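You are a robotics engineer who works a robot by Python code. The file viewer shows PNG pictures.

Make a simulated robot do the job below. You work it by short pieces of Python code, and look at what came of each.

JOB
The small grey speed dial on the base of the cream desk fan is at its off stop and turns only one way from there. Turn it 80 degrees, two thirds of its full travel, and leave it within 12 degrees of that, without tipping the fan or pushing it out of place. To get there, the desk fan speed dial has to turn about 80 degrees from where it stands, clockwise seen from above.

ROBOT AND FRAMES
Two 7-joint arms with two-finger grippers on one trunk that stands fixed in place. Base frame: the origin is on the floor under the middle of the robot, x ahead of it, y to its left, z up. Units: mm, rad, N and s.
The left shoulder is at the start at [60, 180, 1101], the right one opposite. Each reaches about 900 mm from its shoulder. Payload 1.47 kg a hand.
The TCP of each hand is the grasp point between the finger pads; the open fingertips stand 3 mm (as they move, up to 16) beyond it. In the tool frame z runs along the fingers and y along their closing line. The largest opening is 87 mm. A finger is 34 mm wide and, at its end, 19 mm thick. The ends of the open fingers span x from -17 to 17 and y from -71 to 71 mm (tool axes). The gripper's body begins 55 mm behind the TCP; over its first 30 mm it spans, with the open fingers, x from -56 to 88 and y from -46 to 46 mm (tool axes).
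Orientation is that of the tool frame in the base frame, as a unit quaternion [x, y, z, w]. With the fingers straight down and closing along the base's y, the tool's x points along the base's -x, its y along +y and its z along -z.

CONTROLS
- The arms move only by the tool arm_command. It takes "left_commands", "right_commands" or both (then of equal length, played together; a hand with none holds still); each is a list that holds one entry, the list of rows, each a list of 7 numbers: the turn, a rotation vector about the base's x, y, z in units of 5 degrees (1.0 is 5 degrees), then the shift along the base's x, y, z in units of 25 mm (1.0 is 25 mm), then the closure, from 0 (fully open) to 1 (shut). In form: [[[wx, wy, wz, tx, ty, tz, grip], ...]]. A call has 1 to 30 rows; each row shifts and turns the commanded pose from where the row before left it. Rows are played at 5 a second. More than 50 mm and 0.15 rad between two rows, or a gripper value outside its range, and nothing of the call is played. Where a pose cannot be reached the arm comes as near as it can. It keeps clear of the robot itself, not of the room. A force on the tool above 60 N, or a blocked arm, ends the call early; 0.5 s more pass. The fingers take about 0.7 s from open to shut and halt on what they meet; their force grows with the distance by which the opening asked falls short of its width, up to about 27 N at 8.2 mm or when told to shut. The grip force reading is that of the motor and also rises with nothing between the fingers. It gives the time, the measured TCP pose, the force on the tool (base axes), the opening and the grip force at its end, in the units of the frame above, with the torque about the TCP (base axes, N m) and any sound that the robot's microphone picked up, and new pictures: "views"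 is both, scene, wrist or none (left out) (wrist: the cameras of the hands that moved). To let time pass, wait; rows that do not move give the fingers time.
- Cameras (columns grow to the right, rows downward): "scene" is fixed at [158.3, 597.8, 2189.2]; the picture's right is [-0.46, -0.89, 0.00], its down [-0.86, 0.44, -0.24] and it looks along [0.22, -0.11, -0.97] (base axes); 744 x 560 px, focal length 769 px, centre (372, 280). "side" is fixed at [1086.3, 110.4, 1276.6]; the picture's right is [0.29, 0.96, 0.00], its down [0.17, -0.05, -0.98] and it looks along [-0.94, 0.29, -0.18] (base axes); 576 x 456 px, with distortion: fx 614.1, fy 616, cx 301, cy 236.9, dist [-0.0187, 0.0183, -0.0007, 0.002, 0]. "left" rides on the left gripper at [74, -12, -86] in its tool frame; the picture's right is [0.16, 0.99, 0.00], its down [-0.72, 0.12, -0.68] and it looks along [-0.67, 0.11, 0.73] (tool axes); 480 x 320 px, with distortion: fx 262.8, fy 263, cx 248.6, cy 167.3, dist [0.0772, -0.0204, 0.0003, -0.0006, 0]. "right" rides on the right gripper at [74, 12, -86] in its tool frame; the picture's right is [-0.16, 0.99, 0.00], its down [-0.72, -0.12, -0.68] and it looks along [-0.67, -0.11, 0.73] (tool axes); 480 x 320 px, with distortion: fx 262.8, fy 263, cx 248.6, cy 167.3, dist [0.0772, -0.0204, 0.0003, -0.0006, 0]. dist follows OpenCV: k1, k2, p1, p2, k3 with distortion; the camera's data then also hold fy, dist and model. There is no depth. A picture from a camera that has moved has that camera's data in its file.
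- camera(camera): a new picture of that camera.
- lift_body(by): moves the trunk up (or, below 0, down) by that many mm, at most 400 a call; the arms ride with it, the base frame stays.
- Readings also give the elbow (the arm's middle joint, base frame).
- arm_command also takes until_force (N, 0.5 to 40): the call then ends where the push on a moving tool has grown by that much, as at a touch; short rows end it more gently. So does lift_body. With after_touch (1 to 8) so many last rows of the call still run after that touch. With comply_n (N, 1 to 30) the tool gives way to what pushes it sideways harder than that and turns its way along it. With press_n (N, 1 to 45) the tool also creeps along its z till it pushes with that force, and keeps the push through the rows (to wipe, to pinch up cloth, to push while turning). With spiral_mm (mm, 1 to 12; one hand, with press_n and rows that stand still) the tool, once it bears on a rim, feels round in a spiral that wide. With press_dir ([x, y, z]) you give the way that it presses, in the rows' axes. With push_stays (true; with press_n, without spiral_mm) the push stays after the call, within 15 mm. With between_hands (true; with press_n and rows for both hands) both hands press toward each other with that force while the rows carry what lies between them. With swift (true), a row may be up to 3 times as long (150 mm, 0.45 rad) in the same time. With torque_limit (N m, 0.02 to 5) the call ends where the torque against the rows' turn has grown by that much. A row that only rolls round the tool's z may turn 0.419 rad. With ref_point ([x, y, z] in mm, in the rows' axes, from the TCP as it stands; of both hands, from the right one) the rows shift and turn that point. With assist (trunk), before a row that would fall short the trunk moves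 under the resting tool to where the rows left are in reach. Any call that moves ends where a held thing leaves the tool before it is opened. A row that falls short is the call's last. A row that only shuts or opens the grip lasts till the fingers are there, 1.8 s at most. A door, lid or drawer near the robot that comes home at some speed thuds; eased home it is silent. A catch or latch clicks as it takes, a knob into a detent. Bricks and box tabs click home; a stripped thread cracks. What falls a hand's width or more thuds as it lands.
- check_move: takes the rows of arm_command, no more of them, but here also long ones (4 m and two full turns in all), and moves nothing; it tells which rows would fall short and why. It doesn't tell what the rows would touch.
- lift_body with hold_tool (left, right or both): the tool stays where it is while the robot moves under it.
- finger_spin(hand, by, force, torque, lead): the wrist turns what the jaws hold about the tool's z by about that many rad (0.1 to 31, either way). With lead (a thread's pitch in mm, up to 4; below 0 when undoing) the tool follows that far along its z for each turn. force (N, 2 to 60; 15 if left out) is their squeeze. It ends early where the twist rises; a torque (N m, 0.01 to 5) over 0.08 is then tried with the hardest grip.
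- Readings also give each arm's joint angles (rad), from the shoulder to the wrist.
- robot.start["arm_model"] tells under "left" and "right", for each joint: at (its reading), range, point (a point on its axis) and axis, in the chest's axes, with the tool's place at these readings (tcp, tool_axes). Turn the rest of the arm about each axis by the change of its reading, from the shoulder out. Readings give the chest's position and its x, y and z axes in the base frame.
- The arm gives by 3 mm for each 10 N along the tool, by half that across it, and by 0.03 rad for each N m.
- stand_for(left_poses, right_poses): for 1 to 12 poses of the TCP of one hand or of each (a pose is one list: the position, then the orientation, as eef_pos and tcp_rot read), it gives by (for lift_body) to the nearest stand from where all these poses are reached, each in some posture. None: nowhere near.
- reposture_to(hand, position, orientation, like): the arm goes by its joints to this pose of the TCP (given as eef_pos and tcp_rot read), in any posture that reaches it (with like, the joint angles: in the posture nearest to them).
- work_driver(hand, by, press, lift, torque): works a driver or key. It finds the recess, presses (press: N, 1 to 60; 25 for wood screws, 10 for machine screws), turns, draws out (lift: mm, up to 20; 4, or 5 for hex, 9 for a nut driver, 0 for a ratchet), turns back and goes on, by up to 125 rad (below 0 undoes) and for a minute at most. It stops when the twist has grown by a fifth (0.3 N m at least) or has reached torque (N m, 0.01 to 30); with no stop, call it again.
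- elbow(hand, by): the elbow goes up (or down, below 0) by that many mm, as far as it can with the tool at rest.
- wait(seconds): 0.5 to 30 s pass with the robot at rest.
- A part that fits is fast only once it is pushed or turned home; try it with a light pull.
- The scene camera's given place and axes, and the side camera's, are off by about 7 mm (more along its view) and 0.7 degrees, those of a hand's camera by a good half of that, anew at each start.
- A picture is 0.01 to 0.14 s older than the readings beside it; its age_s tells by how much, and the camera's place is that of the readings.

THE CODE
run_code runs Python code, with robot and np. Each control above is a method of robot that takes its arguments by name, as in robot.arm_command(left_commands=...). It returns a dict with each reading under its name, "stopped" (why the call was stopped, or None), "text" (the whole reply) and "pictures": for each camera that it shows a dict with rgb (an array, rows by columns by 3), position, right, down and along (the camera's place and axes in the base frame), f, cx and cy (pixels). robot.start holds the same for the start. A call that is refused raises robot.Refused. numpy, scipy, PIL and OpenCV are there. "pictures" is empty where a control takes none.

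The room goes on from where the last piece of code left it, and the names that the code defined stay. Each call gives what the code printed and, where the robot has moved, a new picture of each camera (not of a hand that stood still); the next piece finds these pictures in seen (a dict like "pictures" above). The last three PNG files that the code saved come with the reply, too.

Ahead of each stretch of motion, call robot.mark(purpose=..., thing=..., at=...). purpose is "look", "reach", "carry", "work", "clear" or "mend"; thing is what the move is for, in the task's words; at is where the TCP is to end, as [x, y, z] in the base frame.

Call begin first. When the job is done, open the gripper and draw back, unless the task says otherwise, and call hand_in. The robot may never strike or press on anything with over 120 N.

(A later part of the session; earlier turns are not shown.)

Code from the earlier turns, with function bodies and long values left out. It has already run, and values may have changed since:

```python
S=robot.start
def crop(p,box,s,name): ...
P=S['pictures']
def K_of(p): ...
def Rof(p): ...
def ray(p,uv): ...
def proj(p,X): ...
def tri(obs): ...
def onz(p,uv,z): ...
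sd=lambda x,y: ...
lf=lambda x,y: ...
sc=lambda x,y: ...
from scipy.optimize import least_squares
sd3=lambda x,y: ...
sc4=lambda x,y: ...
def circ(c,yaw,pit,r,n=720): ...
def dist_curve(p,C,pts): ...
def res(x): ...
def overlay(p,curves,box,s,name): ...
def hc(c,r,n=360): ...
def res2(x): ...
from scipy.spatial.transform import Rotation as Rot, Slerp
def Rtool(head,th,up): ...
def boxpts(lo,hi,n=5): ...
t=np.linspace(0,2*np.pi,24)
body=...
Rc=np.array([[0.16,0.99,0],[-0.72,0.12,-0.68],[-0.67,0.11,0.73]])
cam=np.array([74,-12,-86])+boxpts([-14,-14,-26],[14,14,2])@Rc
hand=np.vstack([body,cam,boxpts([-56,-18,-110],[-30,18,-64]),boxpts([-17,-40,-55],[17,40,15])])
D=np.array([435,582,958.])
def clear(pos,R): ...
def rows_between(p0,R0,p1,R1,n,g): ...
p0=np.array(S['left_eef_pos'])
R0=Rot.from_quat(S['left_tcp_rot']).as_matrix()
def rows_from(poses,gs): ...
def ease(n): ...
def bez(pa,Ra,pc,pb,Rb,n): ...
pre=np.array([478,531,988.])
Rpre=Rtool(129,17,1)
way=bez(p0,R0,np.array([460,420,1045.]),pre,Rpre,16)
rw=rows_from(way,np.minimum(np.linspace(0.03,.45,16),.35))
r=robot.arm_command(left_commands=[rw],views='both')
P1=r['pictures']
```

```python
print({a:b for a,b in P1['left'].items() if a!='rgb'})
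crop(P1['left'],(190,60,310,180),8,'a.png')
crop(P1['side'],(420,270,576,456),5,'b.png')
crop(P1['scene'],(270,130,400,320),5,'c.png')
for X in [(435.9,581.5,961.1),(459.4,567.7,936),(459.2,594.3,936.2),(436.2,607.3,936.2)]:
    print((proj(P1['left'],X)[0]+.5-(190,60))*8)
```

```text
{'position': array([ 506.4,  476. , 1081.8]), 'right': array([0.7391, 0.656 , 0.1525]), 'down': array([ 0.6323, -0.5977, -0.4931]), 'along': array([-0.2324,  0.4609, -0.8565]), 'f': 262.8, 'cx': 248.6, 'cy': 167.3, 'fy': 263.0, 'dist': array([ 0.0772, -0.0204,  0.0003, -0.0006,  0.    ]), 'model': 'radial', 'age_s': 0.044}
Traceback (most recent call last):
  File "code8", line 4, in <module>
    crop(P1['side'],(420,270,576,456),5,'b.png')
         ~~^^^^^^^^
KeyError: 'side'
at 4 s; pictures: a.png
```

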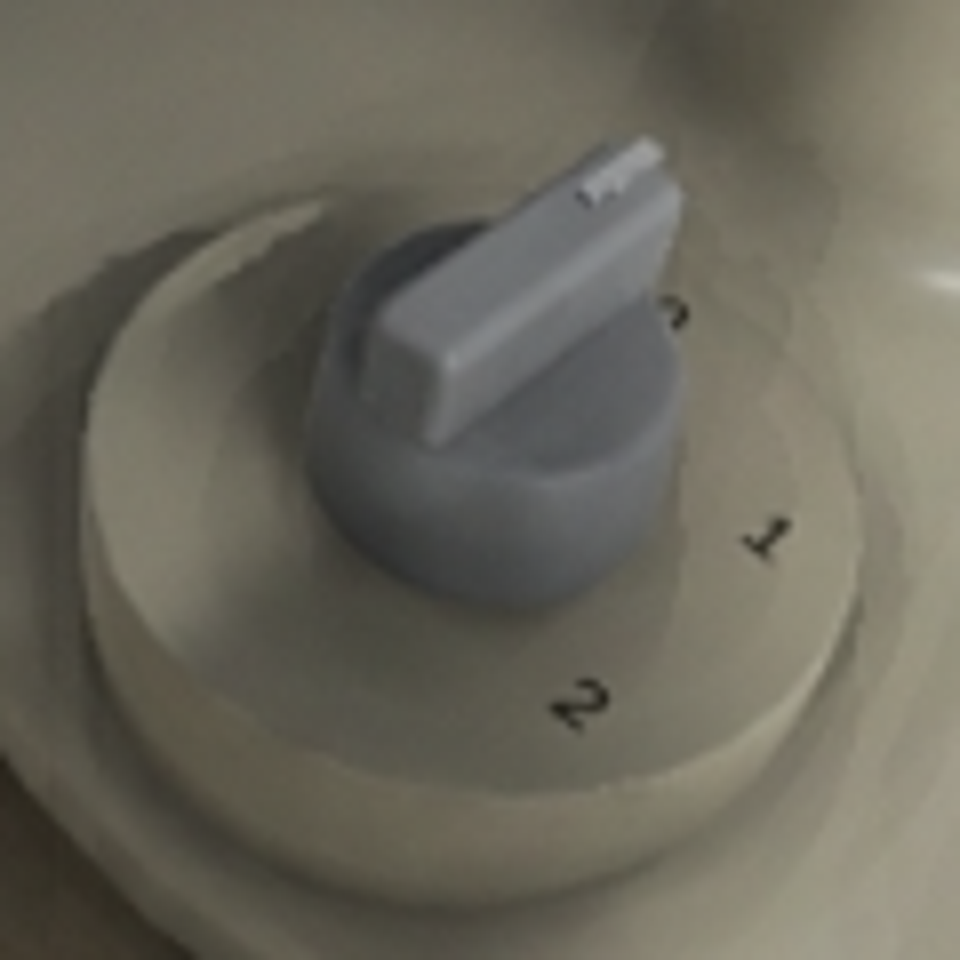

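```python
P1=dict(P1)
P1['side']=robot.camera(camera='side')['pictures']['side']
l1=lambda x,y:(P1['left'],(190+x/8-.5,60+y/8-.5))
F={'top':(sd(408,303),lf(293,552),l1(532,255)),
   'm2':(sd(410,490),lf(184,567),l1(582,703)),
   'm1':(sd(534,471),lf(274,579),l1(768,538)),
   'm0':(sd(517,413),lf(356,516),l1(668,315))}
for k,(a,b,c) in F.items():
    print(k,'LL',tri([b,c]),'SL1',tri([a,c]),'all',tri([a,b,c]))
crop(P1['side'],(420,270,576,456),5,'b.png')
crop(P1['scene'],(270,130,400,320),5,'c.png')
crop(P1['left'],(100,70,420,270),3,'a.png')
```

```text
top LL (array([439.1, 586.9, 960. ]), [0.5, 0.5]) SL1 (array([441.1, 578.5, 963.6]), [4.4, 4.4]) all (array([437.7, 583. , 961.1]), [5.7, 2.4, 3.8])
m2 LL (array([462.6, 573.1, 935. ]), [0.6, 0.6]) SL1 (array([462.2, 567. , 937.1]), [4.8, 4.8]) all (array([461. , 569.3, 936.2]), [5.9, 2.3, 3.9])
m1 LL (array([462.7, 600. , 935. ]), [0.4, 0.4]) SL1 (array([463.2, 591.8, 938.5]), [4.6, 4.6]) all (array([461. , 595.6, 936.7]), [6.0, 2.7, 3.8])
m0 LL (array([439.4, 613.3, 935.6]), [0.7, 0.7]) SL1 (array([441. , 604.4, 939. ]), [5.0, 5.0]) all (array([438. , 608.9, 936.6]), [6.3, 2.5, 4.2])
at 4 s; pictures: b.png, c.png, a.png
```

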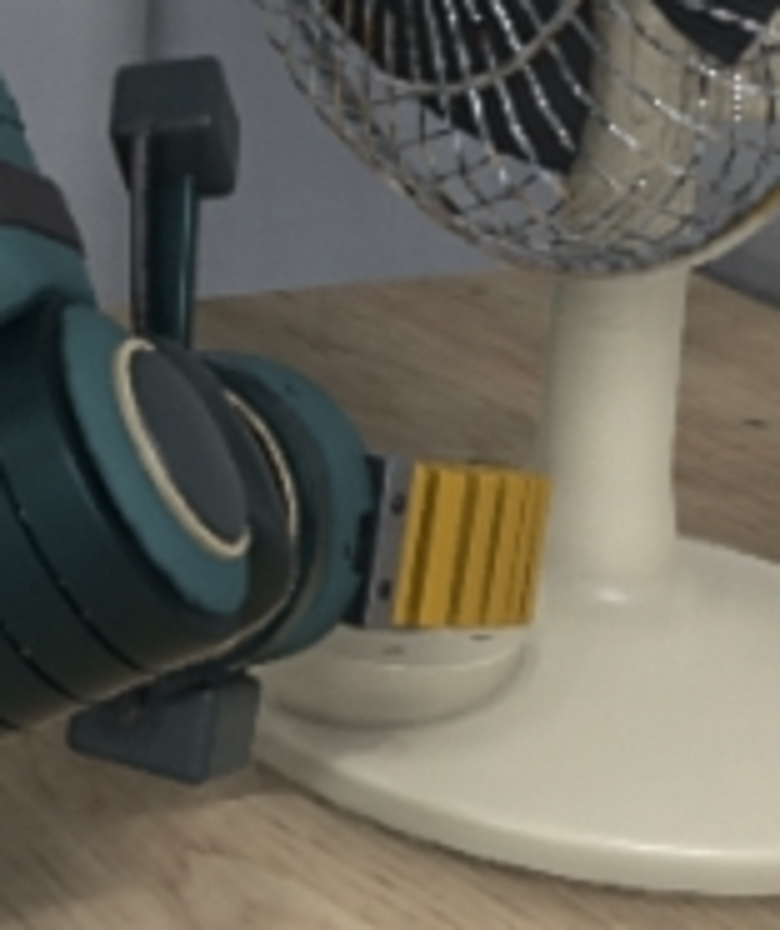

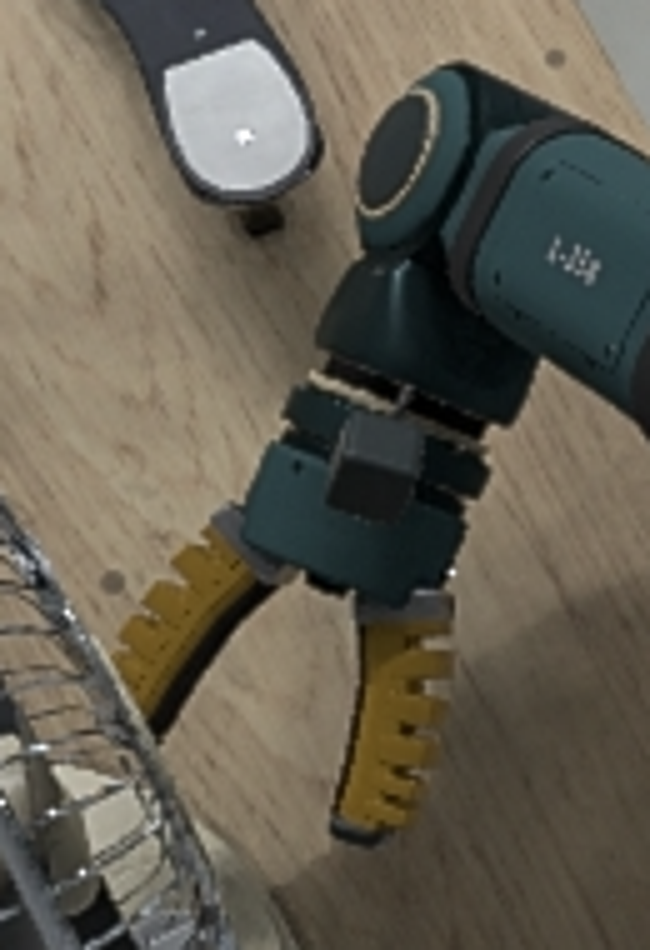

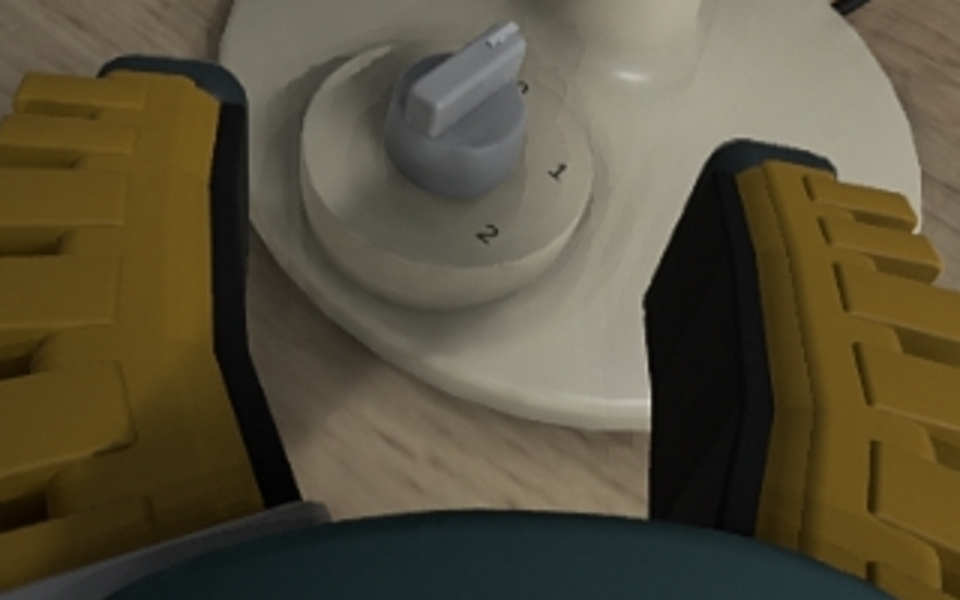

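```python
def pose(r): return np.array(r['left_eef_pos'],float),Rot.from_quat(r['left_tcp_rot']).as_matrix()
p1,R1=pose(r)
for (p,R),c in [((p0,R0),P['left']),((p1,R1),P1['left'])]:
    print(R.T@(c['position']-p),(Rof(c)@R).round(4).tolist())
def tl(p,R,X): return p+np.array(X,float)@R.T
def line(a,b,n=20): return np.linspace(a,b,n)
cur=[]
w=57.9/2
for s in (-1,1):
    for x in (17,-17):
        cur.append((tl(p1,R1,line([x,s*w,-15],[x,s*w,15],7)),(255,0,0)))
cur.append((tl(p1,R1,line([-17,0,0],[17,0,0],3)),(0,255,0)))
Dc=np.array([439.1,586.9,0])
cur+= [(hc(Dc+[0,0,935],15.3,60),(0,255,255)),(hc(Dc+[0,0,949.5],14.6,60),(0,255,255)),(hc(Dc+[0,0,935],35,90),(255,255,0))]
overlay(P1['left'],cur,(130,70,390,220),5,'a.png')
overlay(P1['side'],cur,(420,270,576,456),5,'b.png')
overlay(P1['scene'],cur,(270,130,400,340),5,'c.png')
```

```text
[ 72.63185457 -13.6        -84.14543185] [[0.1568, 0.9876, -0.0003], [-0.7258, 0.115, -0.6782], [-0.6698, 0.1066, 0.7348]]
[ 72.1107871  -12.86712778 -84.61815057] [[0.1583, 0.9873, -0.0002], [-0.7228, 0.1158, -0.6814], [-0.6727, 0.1079, 0.732]]
at 4 s; pictures: a.png, b.png, c.png
```

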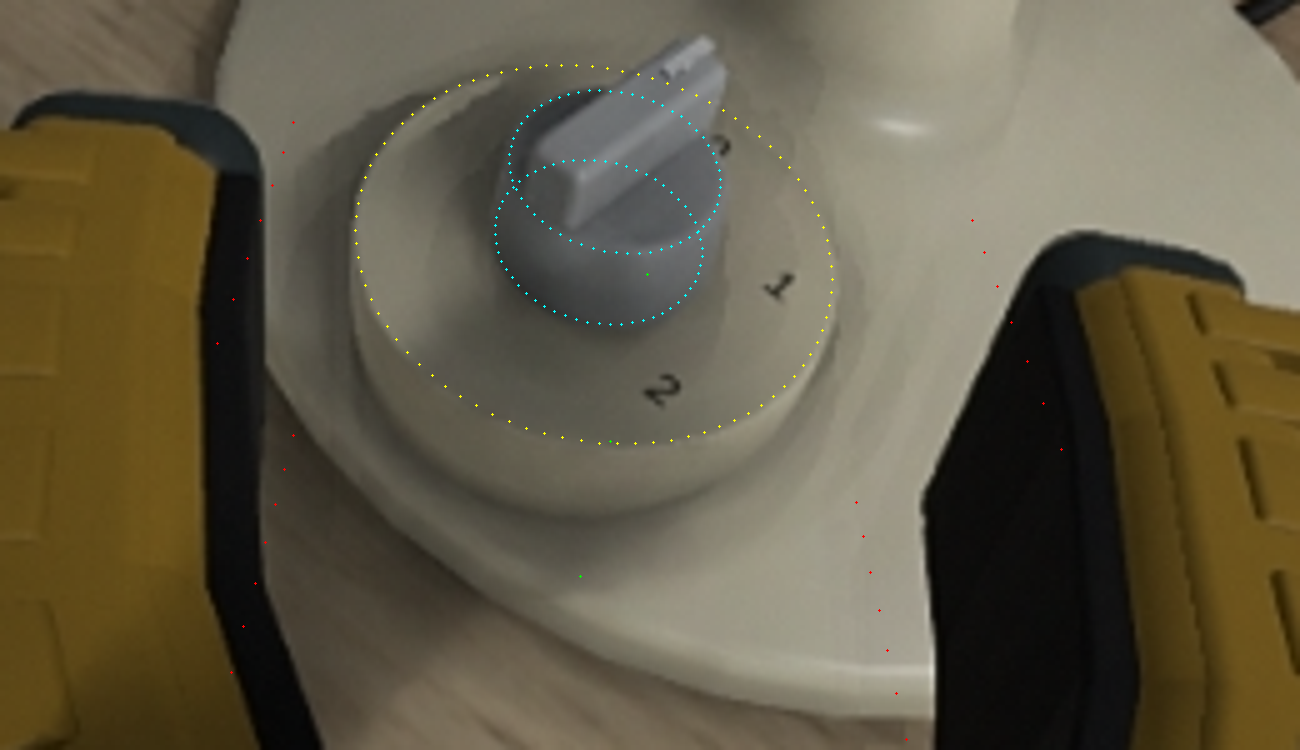

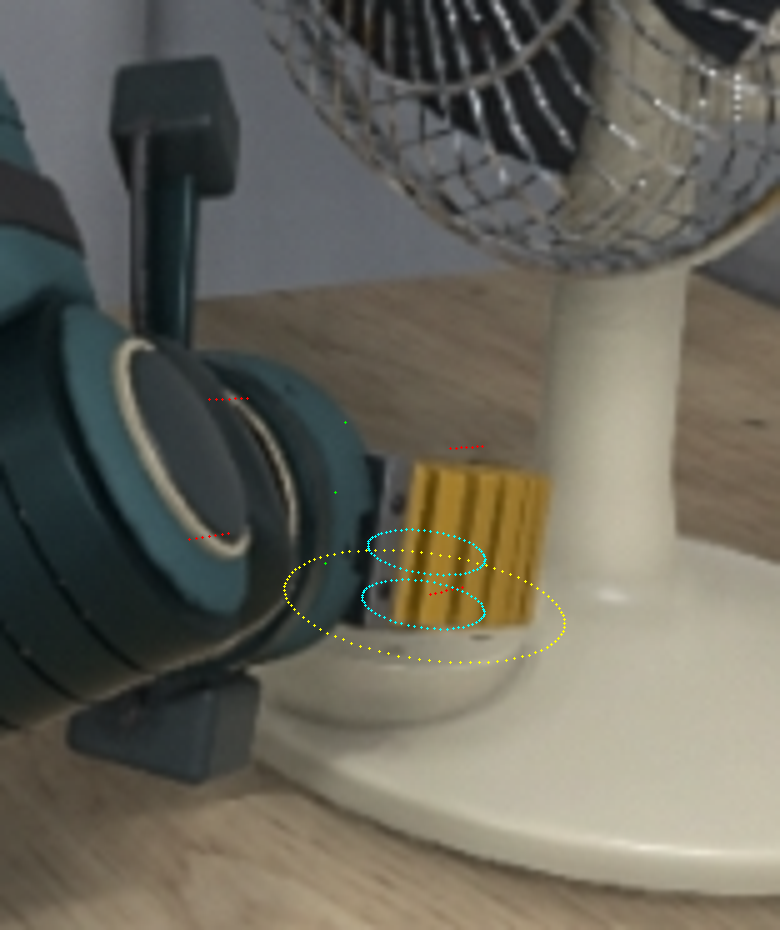

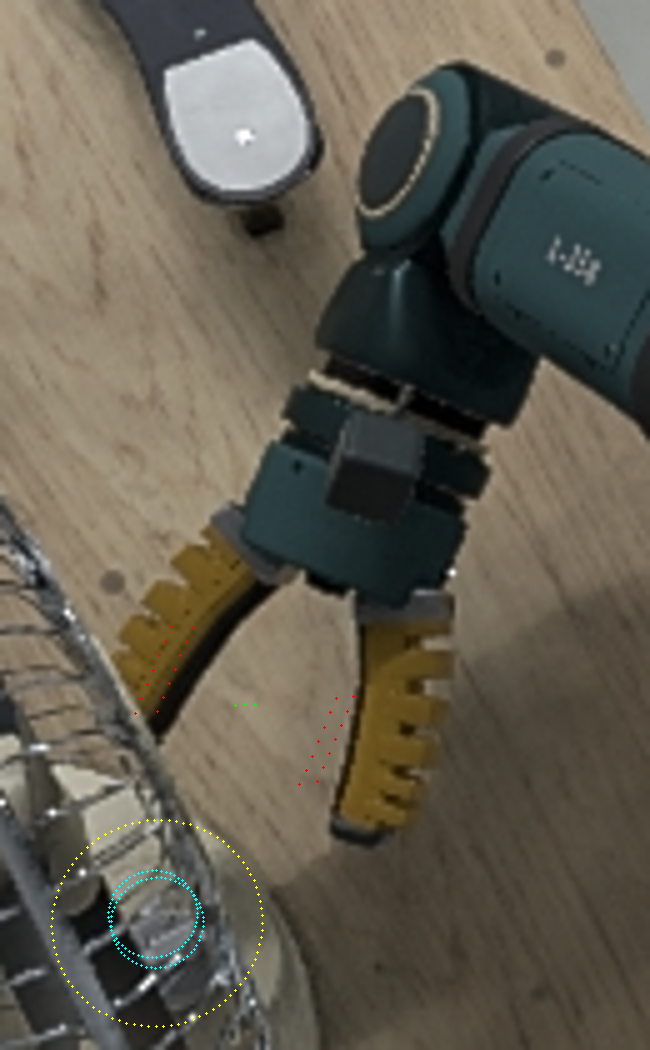

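```python
def intool(c,p,R,uv,x=17):
    o,v=ray(c,uv);o=R.T@(o-p);v=R.T@v
    return (o+v*(x-o[0])/v[0]).round(1)
a5=lambda x,y:(130+x/5-.5,70+y/5-.5)
a3=lambda x,y:(100+x/3-.5,70+y/3-.5)
for L,Rr in [(a5(216,174),a5(1078,292)),(a5(258,172),a5(1040,283)),(a3(123,283),a3(855,343)),(a3(132,440),a3(872,440))]:
    print(intool(P1['left'],p1,R1,L),intool(P1['left'],p1,R1,Rr))
crop(P1['left'],(40,80,220,290),5,'a.png')
crop(P1['left'],(300,100,480,310),5,'b.png')
crop(P['left'],(0,70,480,320),3,'c.png')
```

```text
[ 17.  -33.2   5.5] [17.  35.9  5.7]
[ 17.  -30.3   6.7] [17.  32.8  6.3]
[ 17.  -35.2 -28.5] [ 17.   40.5 -24.9]
[ 17.  -29.4 -46. ] [ 17.   36.8 -38.1]
at 4 s; pictures: a.png, b.png, c.png
```

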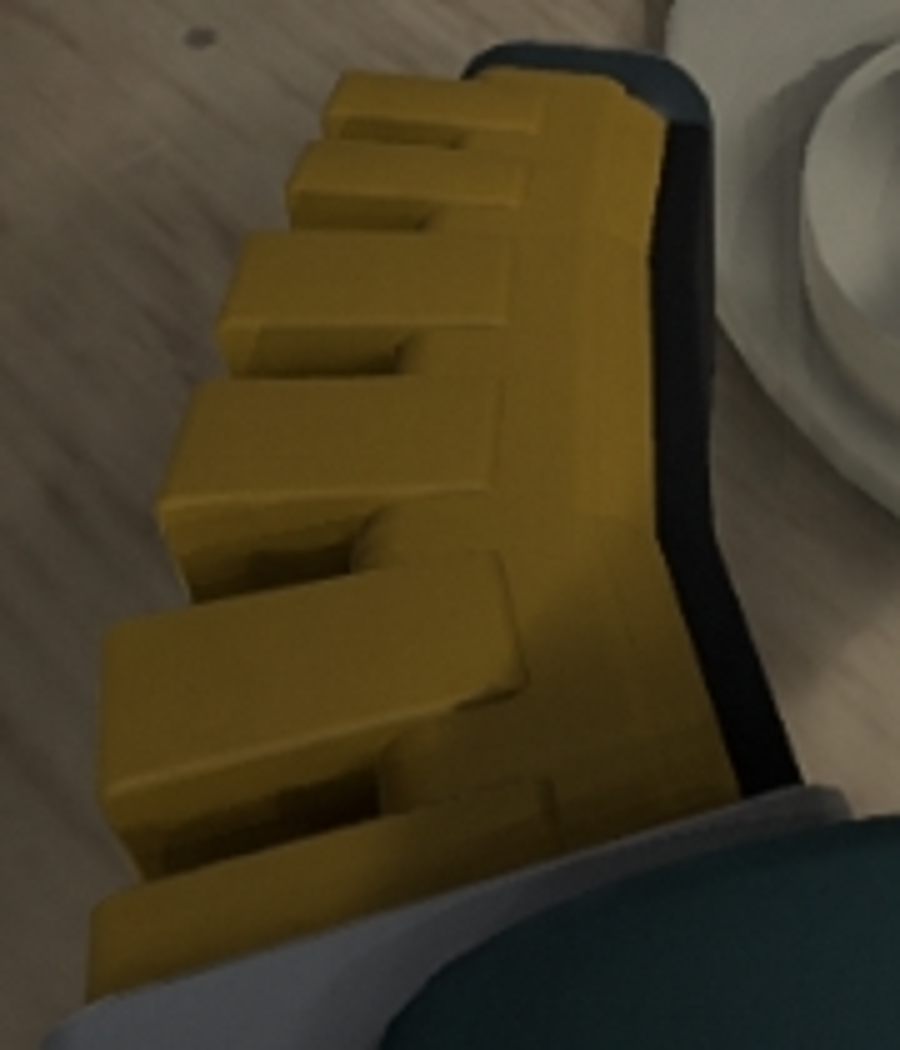

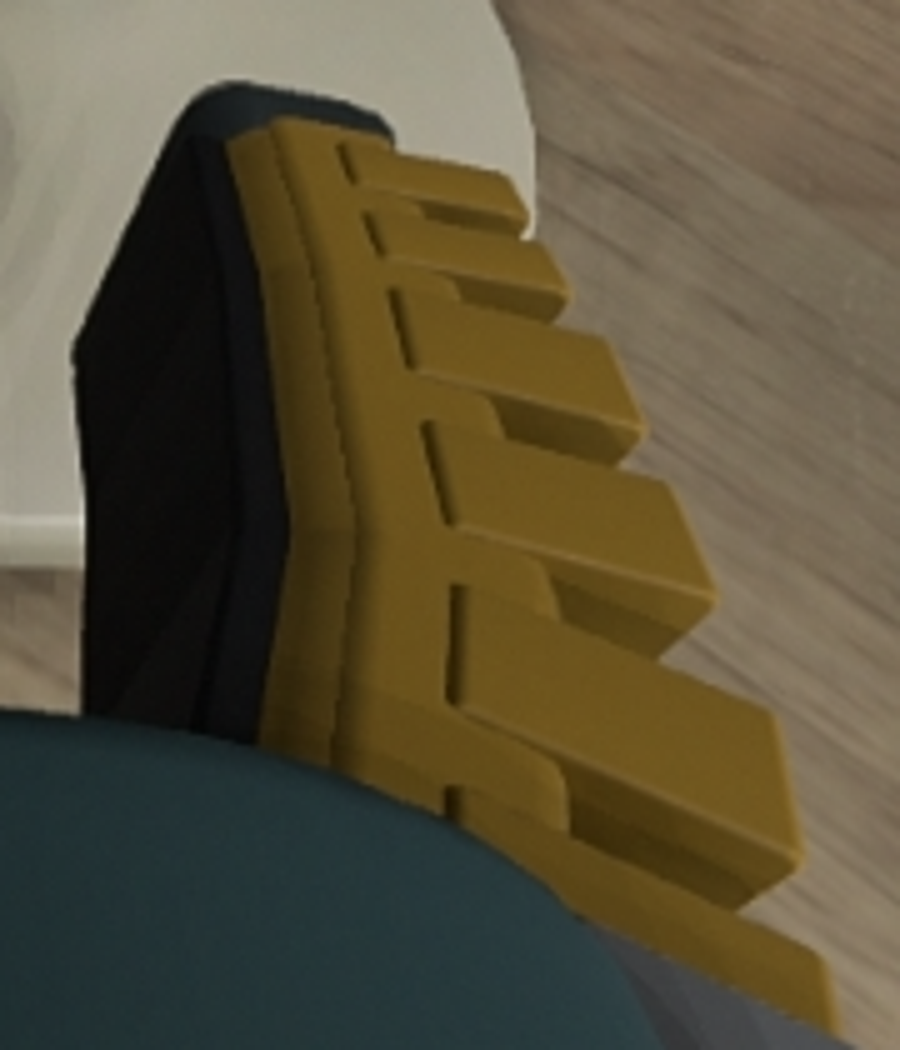

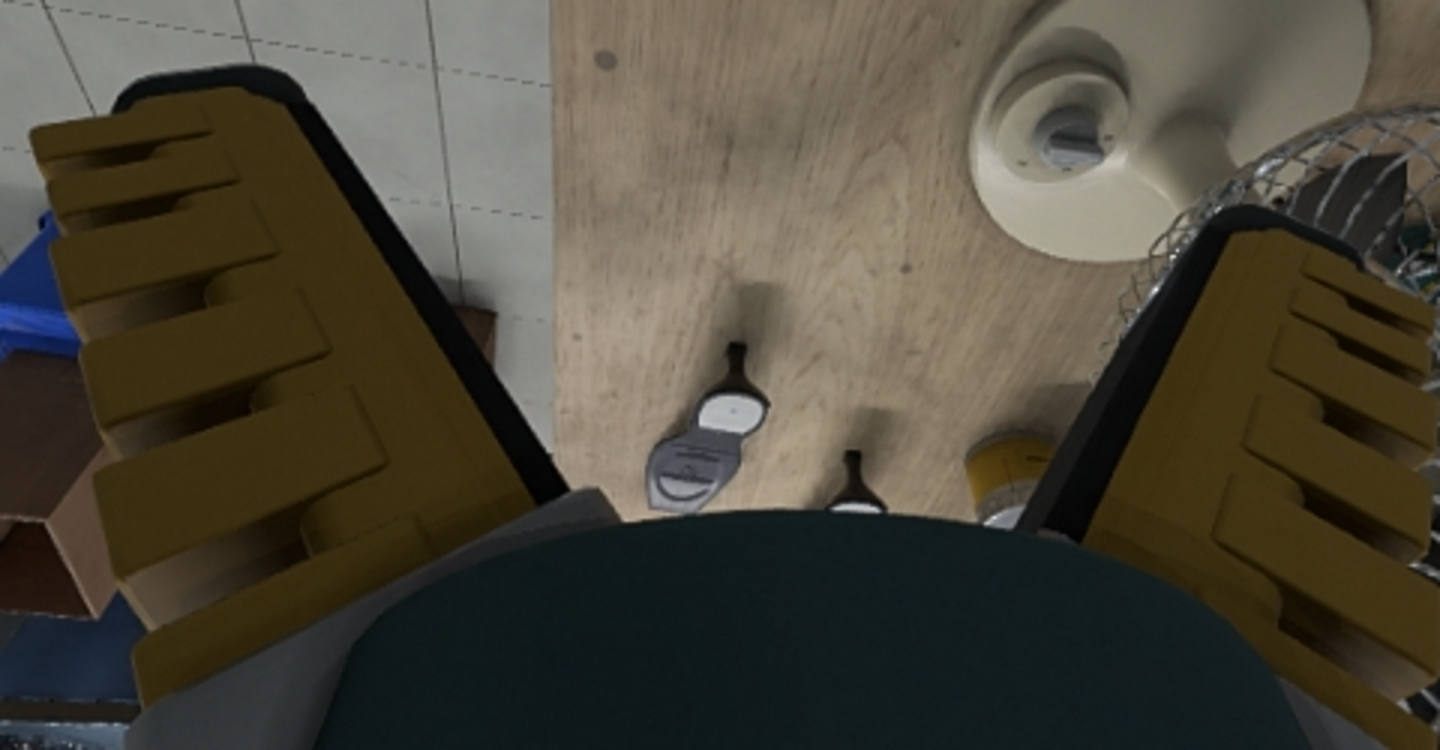

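```python
La=lambda x,y:(40+x/5-.5,80+y/5-.5)
Ra=lambda x,y:(300+x/5-.5,100+y/5-.5)
pairs=[(La(*a),Ra(*b)) for a,b in zip([(540,132),(522,205),(508,322),(492,488),(525,682),(325,118),(288,190),(221,328),(160,505),(103,800)],
 [(352,182),(380,256),(412,368),(452,525),(455,705),(527,215),(570,293),(642,430),(716,598),(802,860)])]
c3=lambda x,y:(x/3-.5,70+y/3-.5)
pairs0=[(c3(*a),c3(*b)) for a,b in zip([(212,133),(238,180),(277,252),(329,350),(387,462)],[(1303,272),(1290,310),(1270,365),(1245,443),(1213,538)])]
for L,Rr in pairs: print(intool(P1['left'],p1,R1,L),intool(P1['left'],p1,R1,Rr))
for L,Rr in pairs0: print(intool(P['left'],p0,R0,L),intool(P['left'],p0,R0,Rr))
def pert(c,d):
    c=dict(c);R=Rof(c)
    c['position']=c['position']+R.T@d[:3]
    R2=Rot.from_rotvec(d[3:]).as_matrix()@R
    c['right'],c['down'],c['along']=R2
    return c
keys=list(F)
def resid(x):
    dl,ds=x[:6],x[6:12];X=x[12:].reshape(-1,3)
    c0,c1,cs=pert(P['left'],dl),pert(P1['left'],dl),pert(P['side'],ds)
    out=list(dl[:3]/2.3)+list(dl[3:]/.0045)+list(ds[:3]/5)+list(ds[3:]/.008)
    for k,Xk in zip(keys,X):
        a,b,c=F[k]
        out+=list((proj(cs,Xk)[0]-a[1])/.6)+list((proj(c0,Xk)[0]-b[1])/.7)+list((proj(c1,Xk)[0]-c[1])/1.2)
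    for cc,pp,RR,prs in [(c1,p1,R1,pairs),(c0,p0,R0,pairs0)]:
        for L,Rr in prs:
            def it(uv):
                o,v=ray(cc,uv);o=RR.T@(o-pp);v=RR.T@v;return o+v*(17-o[0])/v[0]
            a,b=it(L),it(Rr);out+=[(a[1]+b[1])/2/1.2,(a[2]-b[2])/1.0]
    return out
x0=np.r_[np.zeros(12),np.concatenate([tri(list(F[k][1:]))[0] for k in keys])]
rb=least_squares(resid,x0,x_scale=np.r_[[1,1,1,.002,.002,.002]*2,np.ones(12)])
print(rb.x[:12].round(4));print(rb.x[12:].reshape(-1,3).round(1),rb.cost)
print(np.sqrt(np.diag(np.linalg.inv(rb.jac.T@rb.jac)))[12:15])
```

```text
[ 17.  -41.4   1.9] [17.  45.2  2.2]
[ 17.  -40.1  -7.4] [17.  44.  -7.4]
[ 17.  -37.5 -19.8] [ 17.   41.6 -19.8]
[ 17.  -34.3 -33.7] [ 17.   38.6 -33.7]
[ 17.  -29.2 -45.9] [ 17.   33.4 -46.3]
[ 17.  -55.   -0.4] [17.  59.1  0.6]
[ 17.  -54.   -9.3] [17.  58.  -9.1]
[ 17.  -52.  -23.4] [ 17.   56.  -23.3]
[ 17.  -49.  -37.1] [ 17.   53.1 -37. ]
[ 17.  -43.7 -53.4] [ 17.   48.1 -53. ]
[ 17.  -63.5  -7.4] [17.  66.2 -7.1]
[ 17.  -57.8 -14.9] [ 17.   60.2 -15. ]
[ 17. -50. -25.] [ 17.   52.7 -24.8]
[ 17.  -41.2 -36.5] [ 17.   44.2 -36.2]
[ 17.  -33.1 -47.2] [ 17.   35.8 -47.2]
[-1.5737e+00  5.7040e-01  1.1210e-01  7.0000e-04  7.0000e-04 -1.1000e-03
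  2.3100e+00 -7.0240e-01 -6.0320e-01 -1.3000e-03 -5.6000e-03  2.5000e-03]
[[439.5 584.1 961.8]
 [462.7 570.3 937. ]
 [462.7 596.9 937.1]
 [439.7 610.3 937.1]] 2.16832652547656
[1.19872177 1.87608817 1.57624102]
at 4 s; pictures: none, as the robot has not moved
```

```python
dl=rb.x[:6]
G=np.array([439.5,584.1,959.0]);RG=Rtool(136,12,1)
way=bez(pre,Rpre,np.array([459,562,965.]),G,RG,6)
print([clear(*q) for q in way])
rw=rows_from(way,np.linspace(.36,.45,6))
robot.mark(purpose='reach',thing='desk fan speed dial',at=G.tolist())
r=robot.arm_command(left_commands=[rw],views='both',until_force=6)
print(r['text'])
P2=r['pictures'];p2,R2=pose(r)
c2=pert(P2['left'],dl)
Dc=np.array([439.5,584.0,0])
cur=[(hc(Dc+[0,0,937],15.1,60),(0,255,255)),(hc(Dc+[0,0,951.2],14.6,60),(0,255,255)),(hc(Dc+[0,0,937],34.6,90),(255,255,0)),(tl(p2,R2,line([-17,0,0],[17,0,0],3)),(0,255,0))]
overlay(c2,cur,(150,90,360,260),5,'a.png')
```

```text
[(32, 55), (33, 50), (36, 41), (39, 33), (35, 26), (29, 22), (24, 20)]
t: 7.3
left_eef_pos: [441.0, 584.2, 958.8]
left_tcp_rot: [0.292, 0.719, 0.237, -0.584]
left_force: [0.4, -0.1, -0.2]
left_torque: [0.04, -0.01, 0.04]
left_width: 49.3
left_grasp_force: 3.8
left_joint angles: [0.414, 0.934, -0.166, 1.356, -1.33, 1.714, -0.618]
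left_elbow: [344.5, 367.1, 1231.7]
right_eef_pos: [457.3, 82.3, 1281.8]
right_tcp_rot: [0.0, 1.0, 0.0, 0.0]
right_force: [0.1, -0.8, -0.6]
right_torque: [-0.03, 0.03, -0.02]
right_width: 86.7
right_grasp_force: 0.1
right_joint angles: [-0.791, 0.51, -0.056, 1.29, -0.229, 1.585, 0.764]
right_elbow: [206.3, -145.4, 1432.5]
left joints allow a turn about the tool's z of: [2.269, -3.665]
trunk travel left (down, up): [-100.0, 130.0]
chest position: [30.1, -0.3, 1100.8]
chest axes: [[1.0, 0.0, 0.0], [0.0, 1.0, 0.0], [0.0, 0.0, 1.0]]
at 7 s; pictures: scene, left, side, a.png
```

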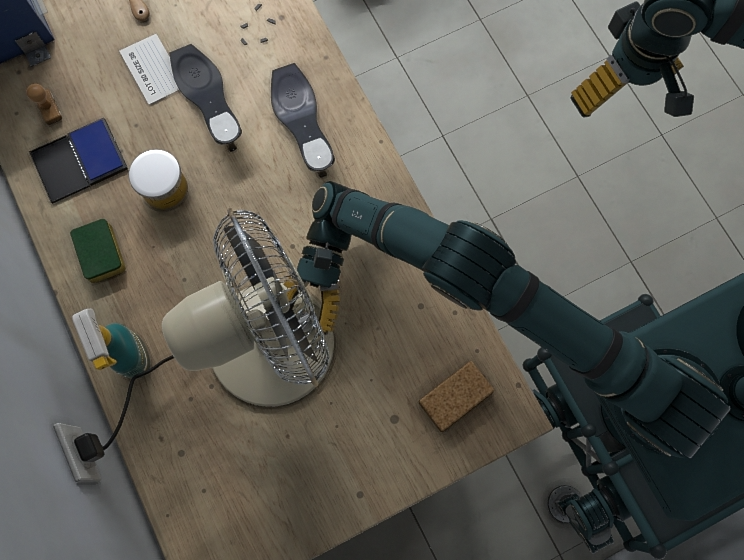

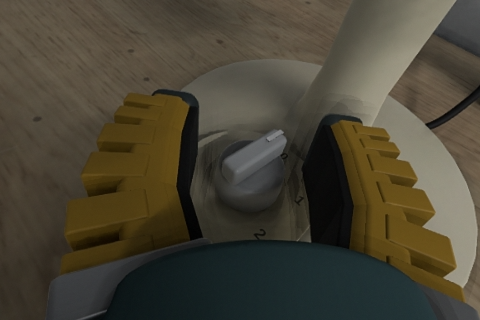

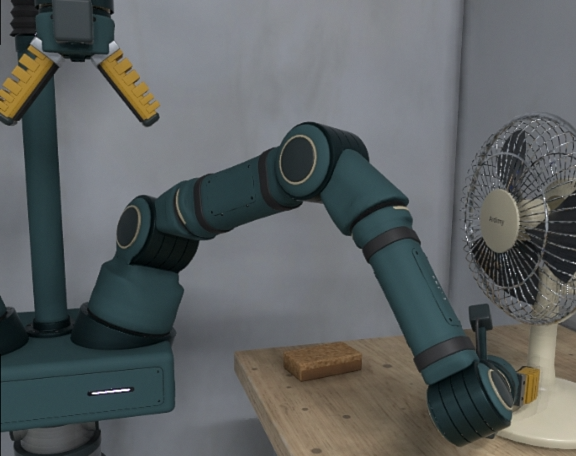

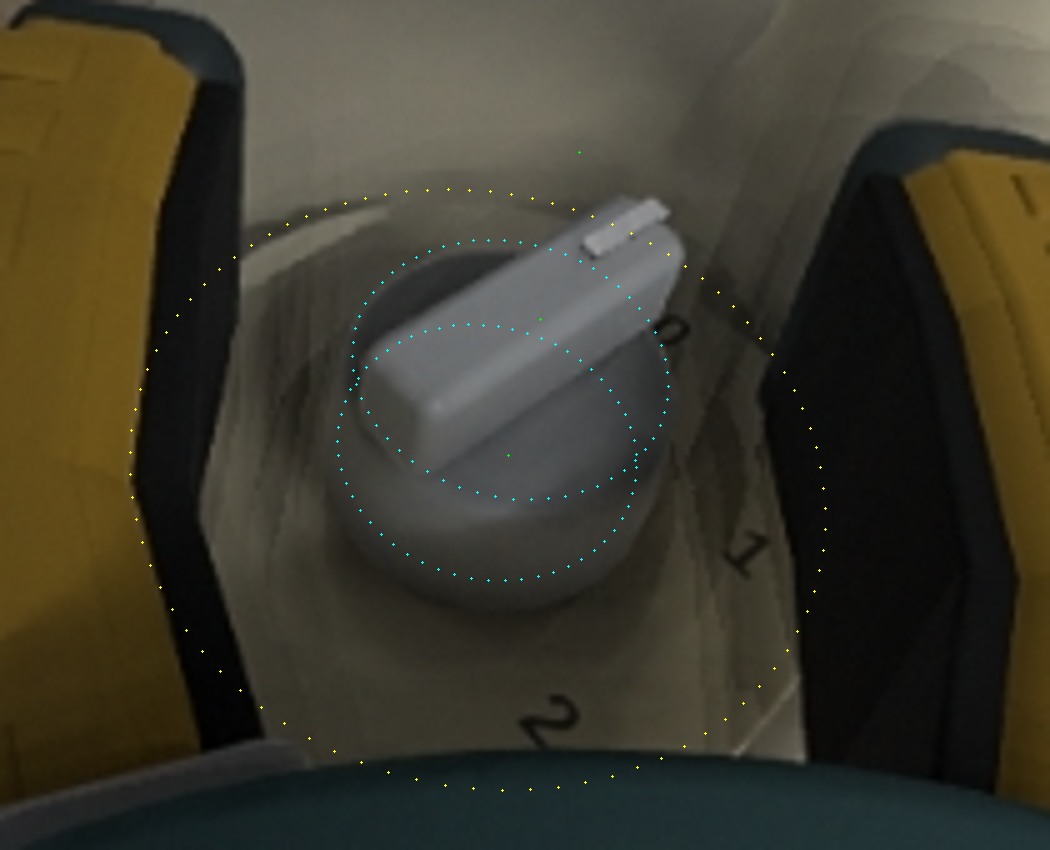

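```python
l2=lambda x,y:(150+x/5-.5,90+y/5-.5)
F2={'top':l2(525,300),'m2':l2(550,719),'m1':l2(748,553),'m0':l2(672,330)}
ex=[(l1(590,190)[1],l2(588,247)),(l1(655,147)[1],l2(662,207)),(l1(450,362)[1],l2(436,405)),(l1(433,447)[1],l2(428,472))]
def resid2(x):
    out=resid(x[:24]);dl=x[:6];e=x[24:30];X=x[12:24].reshape(-1,3);Y=x[30:].reshape(-1,3)
    c1=pert(P1['left'],dl);c2=pert(pert(P2['left'],dl),e)
    out+=list(e[:3]/.7)+list(e[3:]/.003)
    for k,Xk in zip(keys,X): out+=list((proj(c2,Xk)[0]-F2[k])/(1.5 if k=='top' else .6))
    for (a,b),Yk in zip(ex,Y): out+=list((proj(c1,Yk)[0]-a)/.7)+list((proj(c2,Yk)[0]-b)/.9)
    return out
x0=np.r_[rb.x,np.zeros(6),np.tile([439,584,960.],4)]
rc=least_squares(resid2,x0,x_scale=np.r_[[1,1,1,.002,.002,.002]*2,np.ones(12),[1,1,1,.002,.002,.002],np.ones(12)])
print(rc.x[:12].round(4),rc.x[24:30].round(4));Xf=rc.x[12:24].reshape(-1,3);print(Xf.round(1),rc.x[30:].reshape(-1,3).round(1),rc.cost)
print(np.sqrt(np.diag(np.linalg.inv(rc.jac.T@rc.jac)))[12:18])
c2=pert(pert(P2['left'],rc.x[:6]),rc.x[24:30]);c1=pert(P1['left'],rc.x[:6])
A=np.c_[2*Xf[1:,:2],np.ones(3)];s=np.linalg.solve(A,(Xf[1:,:2]**2).sum(1));print('marks centre',s[:2])
print('in tool',R2.T@(Xf[0]-p2),R2.T@(P2['left']['position']-p2))
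Dc=np.r_[Xf[0,:2],0];zd=Xf[1:,2].mean()
cur=[(hc(Dc+[0,0,zd],16,60),(0,255,255)),(hc(Dc+[0,0,zd+14.3],15,60),(0,255,255)),(hc(Dc+[0,0,zd],34.6,90),(255,255,0))]
overlay(c2,cur,(150,90,360,260),5,'a.png')
overlay(c1,cur,(190,60,310,180),8,'b.png')
```

```text
[-1.3555e+00  3.2850e-01  1.8877e+00  2.2000e-03  1.8000e-03 -1.0000e-03
  1.9084e+00 -8.2060e-01 -5.4070e-01 -1.4000e-03 -5.3000e-03  3.0000e-03] [-1.579e-01 -3.124e-01  1.774e-01 -6.000e-04  8.000e-04 -1.000e-04]
[[440.1 582.6 962.5]
 [463.2 569.2 937.9]
 [463.4 595.6 938. ]
 [440.4 609.2 938. ]] [[441.4 586.9 967.2]
 [439.8 598.8 963.3]
 [443.6 569.3 962.6]
 [443.6 569.8 952.6]] 4.111394995897348
[0.99660543 1.47207412 1.42578696 0.71200618 1.24537763 1.53948704]
marks centre [440.2298307  582.58045828]
in tool [ 3.48963362 -1.73395795 -1.18695999] [ 72.03726249 -13.81462044 -87.22476182]
at 7 s; pictures: a.png, b.png
```

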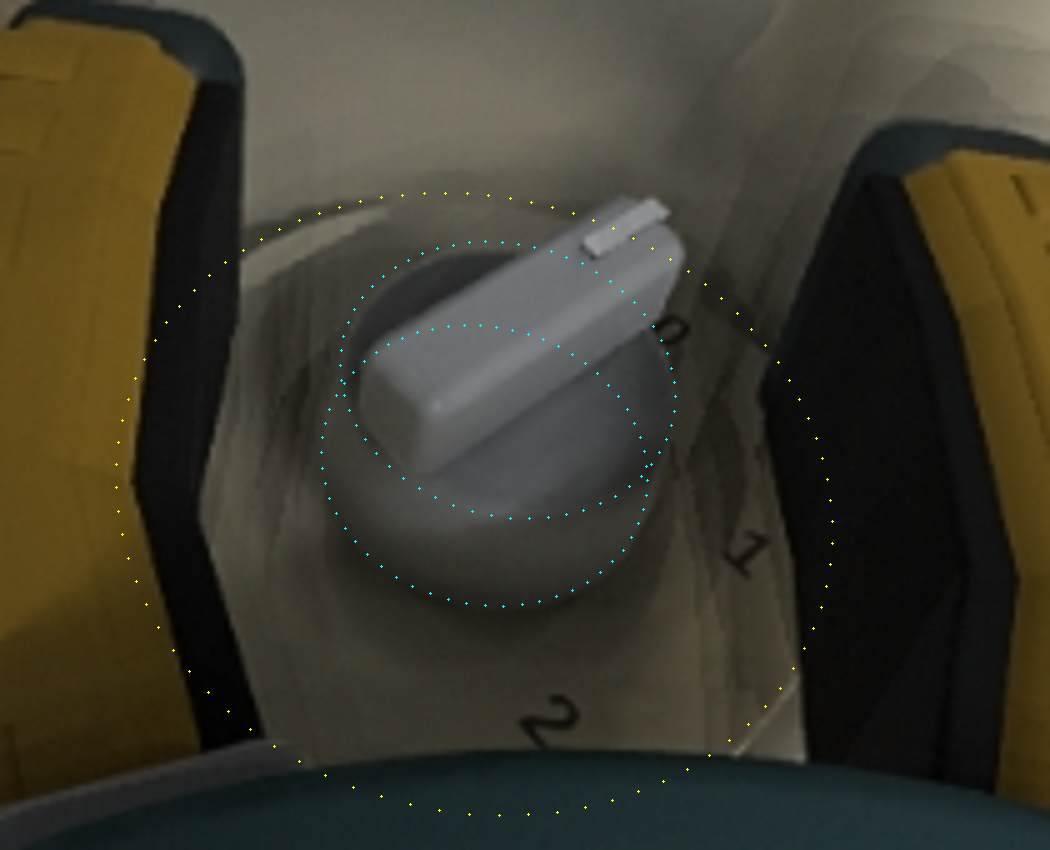

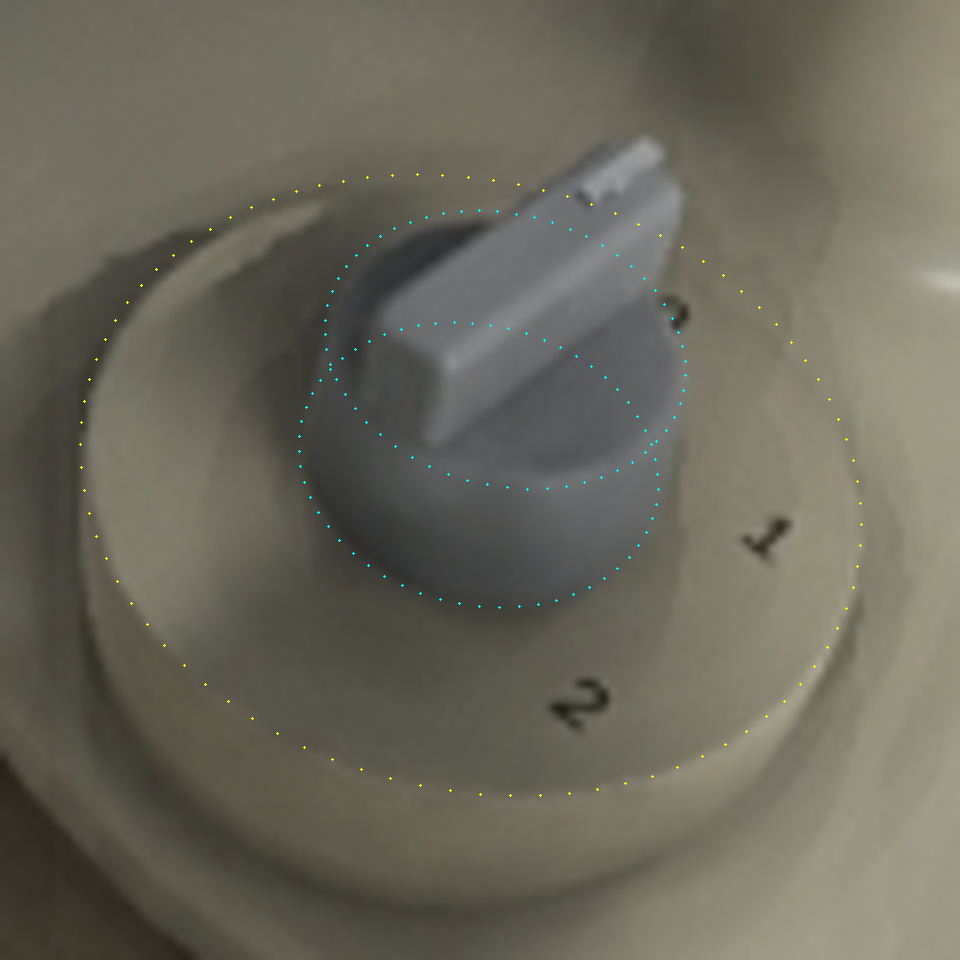

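```python
G2=G+np.array([-0.8,-0.9,1.0])
robot.mark(purpose='reach',thing='desk fan speed dial',at=G2.tolist())
d=(G2-G)/25
rw=[[0,0,0,*map(float,d),.55],[0,0,0,0,0,0,.66],[0,0,0,0,0,0,.78],[0,0,0,0,0,0,.78],[0,0,0,0,0,0,.78]]
r=robot.arm_command(left_commands=[rw],views='both')
print(r['text'])
P3=r['pictures'];p3,R3=pose(r)
c3_=pert(P3['left'],rc.x[:6])
overlay(c3_,cur,(150,90,360,260),5,'a.png')
print(R3.T@(P3['left']['position']-p3))
```

```text
t: 8.8
left_eef_pos: [441.7, 582.9, 961.2]
left_tcp_rot: [0.291, 0.719, 0.237, -0.585]
left_force: [4.2, 3.0, 1.2]
left_mean force: [2.65, 1.29, 0.26]
left_torque: [-0.02, 0.03, -0.04]
left_width: 25.9
left_grasp_force: 21.8
left_joint angles: [0.412, 0.932, -0.166, 1.354, -1.326, 1.719, -0.618]
left_elbow: [346.0, 367.9, 1228.6]
right_eef_pos: [457.6, 82.6, 1281.6]
right_tcp_rot: [0.0, 1.0, 0.0, 0.0]
right_force: [0.7, 0.3, 0.2]
right_mean force: [-0.43, -0.21, 0.08]
right_torque: [-0.04, -0.01, 0.0]
right_width: 86.7
right_grasp_force: 0.1
right_joint angles: [-0.791, 0.51, -0.056, 1.29, -0.229, 1.585, 0.764]
right_elbow: [206.3, -145.4, 1432.5]
left joints allow a turn about the tool's z of: [2.269, -3.665]
trunk travel left (down, up): [-100.0, 130.0]
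chest position: [30.4, -0.1, 1100.8]
chest axes: [[1.0, 0.0, -0.0003], [0.0, 1.0, -0.0002], [0.0003, 0.0002, 1.0]]
[ 71.43628989 -13.03389198 -85.90334188]
at 9 s; pictures: scene, left, side, a.png
```

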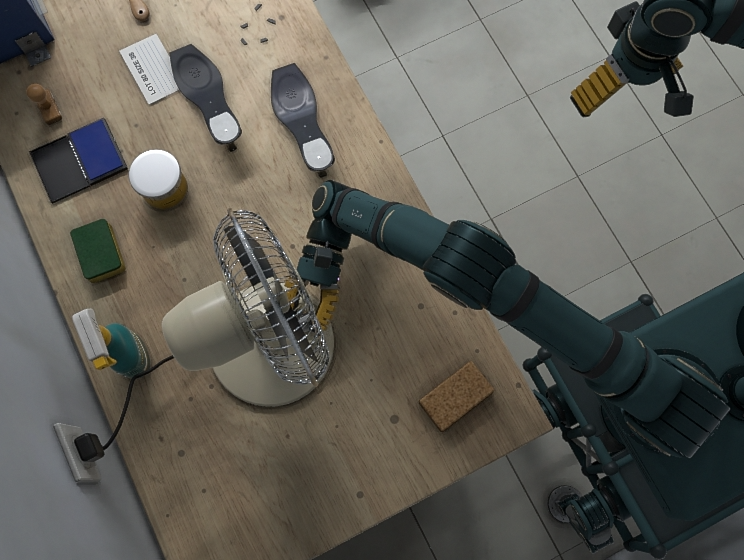

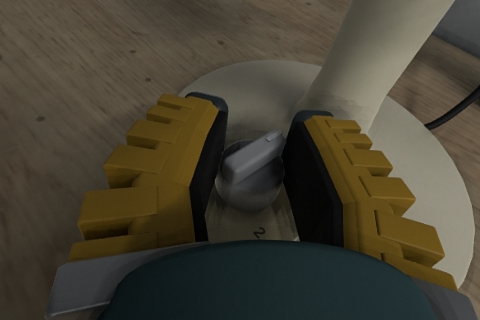

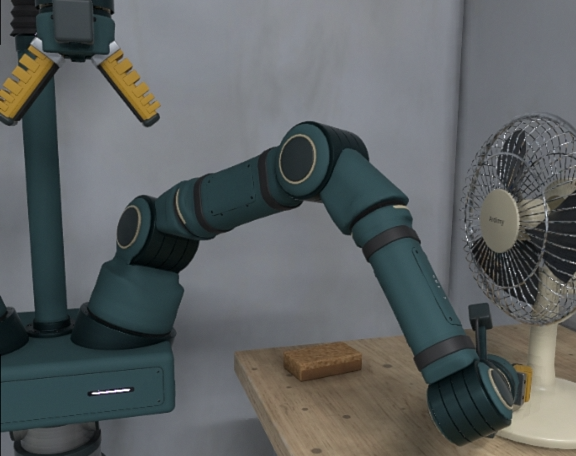

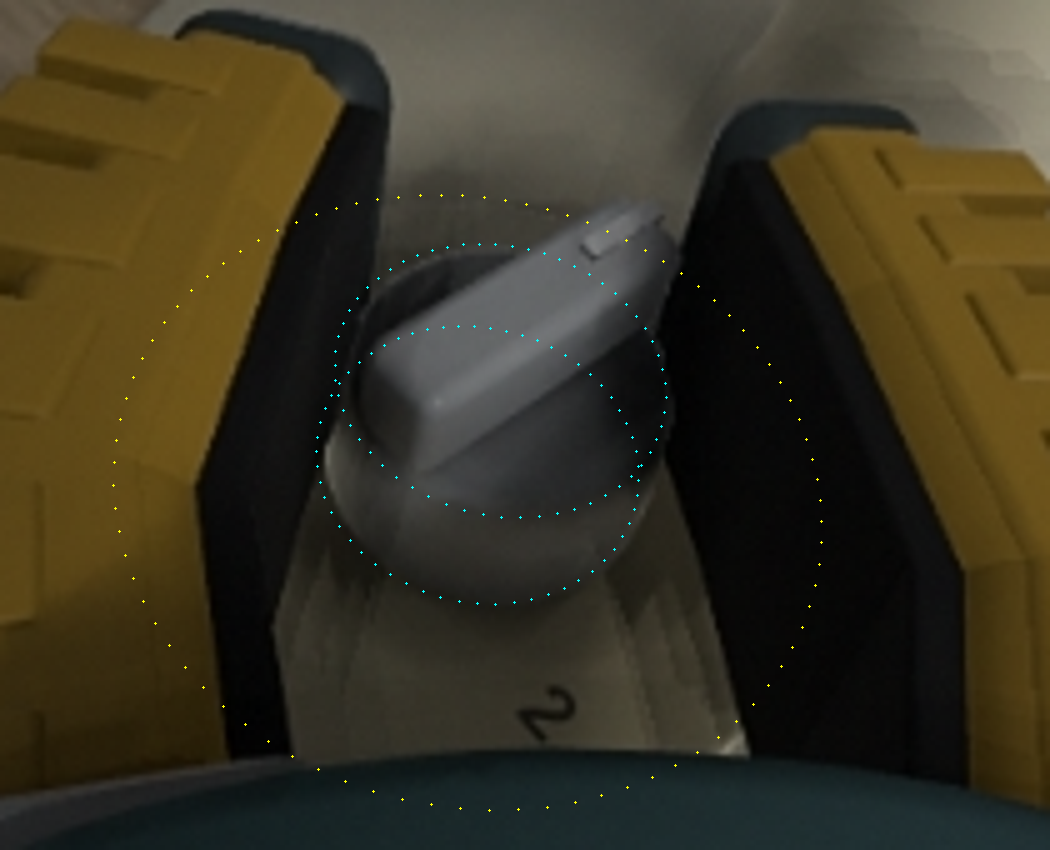

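```python
C=G2+RG[:,1]*0.8
n=16;s=ease(n)
way=[(G2,RG)]+[(C,Rtool(136-80*k,12,1)) for k in s[1:]]
rw=rows_from(way,[.78]*n)
print(robot.check_move(left_commands=[rw])['text'])
robot.mark(purpose='work',thing='desk fan speed dial',at=C.tolist())
r=robot.arm_command(left_commands=[rw],views='both',until_force=10,torque_limit=0.5)
print(r['stopped']);print(r['text'])
P4=r['pictures'];p4,R4=pose(r)
print('heading',np.degrees(np.arctan2(R4[1,2],R4[0,2])),np.degrees(np.arctan2(R3[1,2],R3[0,2])))
c4=pert(P4['left'],rc.x[:6])
overlay(c4,cur,(150,90,360,260),5,'a.png')
```

```text
every row is in reach
stopped in row 2 (left hand): the force on the tool changed by as much as was asked; the commanded pose now lies on the row's line, as far along as the tool got
t: 12.4
left_eef_pos: [441.9, 582.5, 961.7]
left_tcp_rot: [0.298, 0.716, 0.245, -0.582]
left_force: [0.7, 1.2, -0.5]
left_torque: [0.06, 0.0, -0.02]
left_width: 25.5
left_grasp_force: 18.4
left_joint angles: [-0.138, 1.696, -1.728, 1.375, 0.166, 1.112, -1.443]
left_elbow: [422.3, 153.0, 1068.1]
right_eef_pos: [458.1, 82.7, 1279.8]
right_tcp_rot: [0.0, 1.0, 0.0, 0.0]
right_force: [0.1, 0.2, 0.5]
right_torque: [0.02, 0.0, -0.01]
right_width: 86.7
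right_grasp_force: 0.1
right_joint angles: [-0.791, 0.51, -0.058, 1.293, -0.229, 1.58, 0.764]
right_elbow: [210.5, -144.7, 1430.8]
left joints allow a turn about the tool's z of: [2.269, -4.712]
trunk travel left (down, up): [-101.0, 129.0]
chest position: [30.1, -0.4, 1101.2]
chest axes: [[1.0, 0.0, 0.0], [0.0, 1.0, 0.0001], [0.0, -0.0001, 1.0]]
stopped in row 2 (left hand): the force on the tool changed by as much as was asked; the commanded pose now lies on the row's line, as far along as the tool got
heading 134.57361405656647 135.91114561775427
at 12 s; pictures: scene, side, a.png
```

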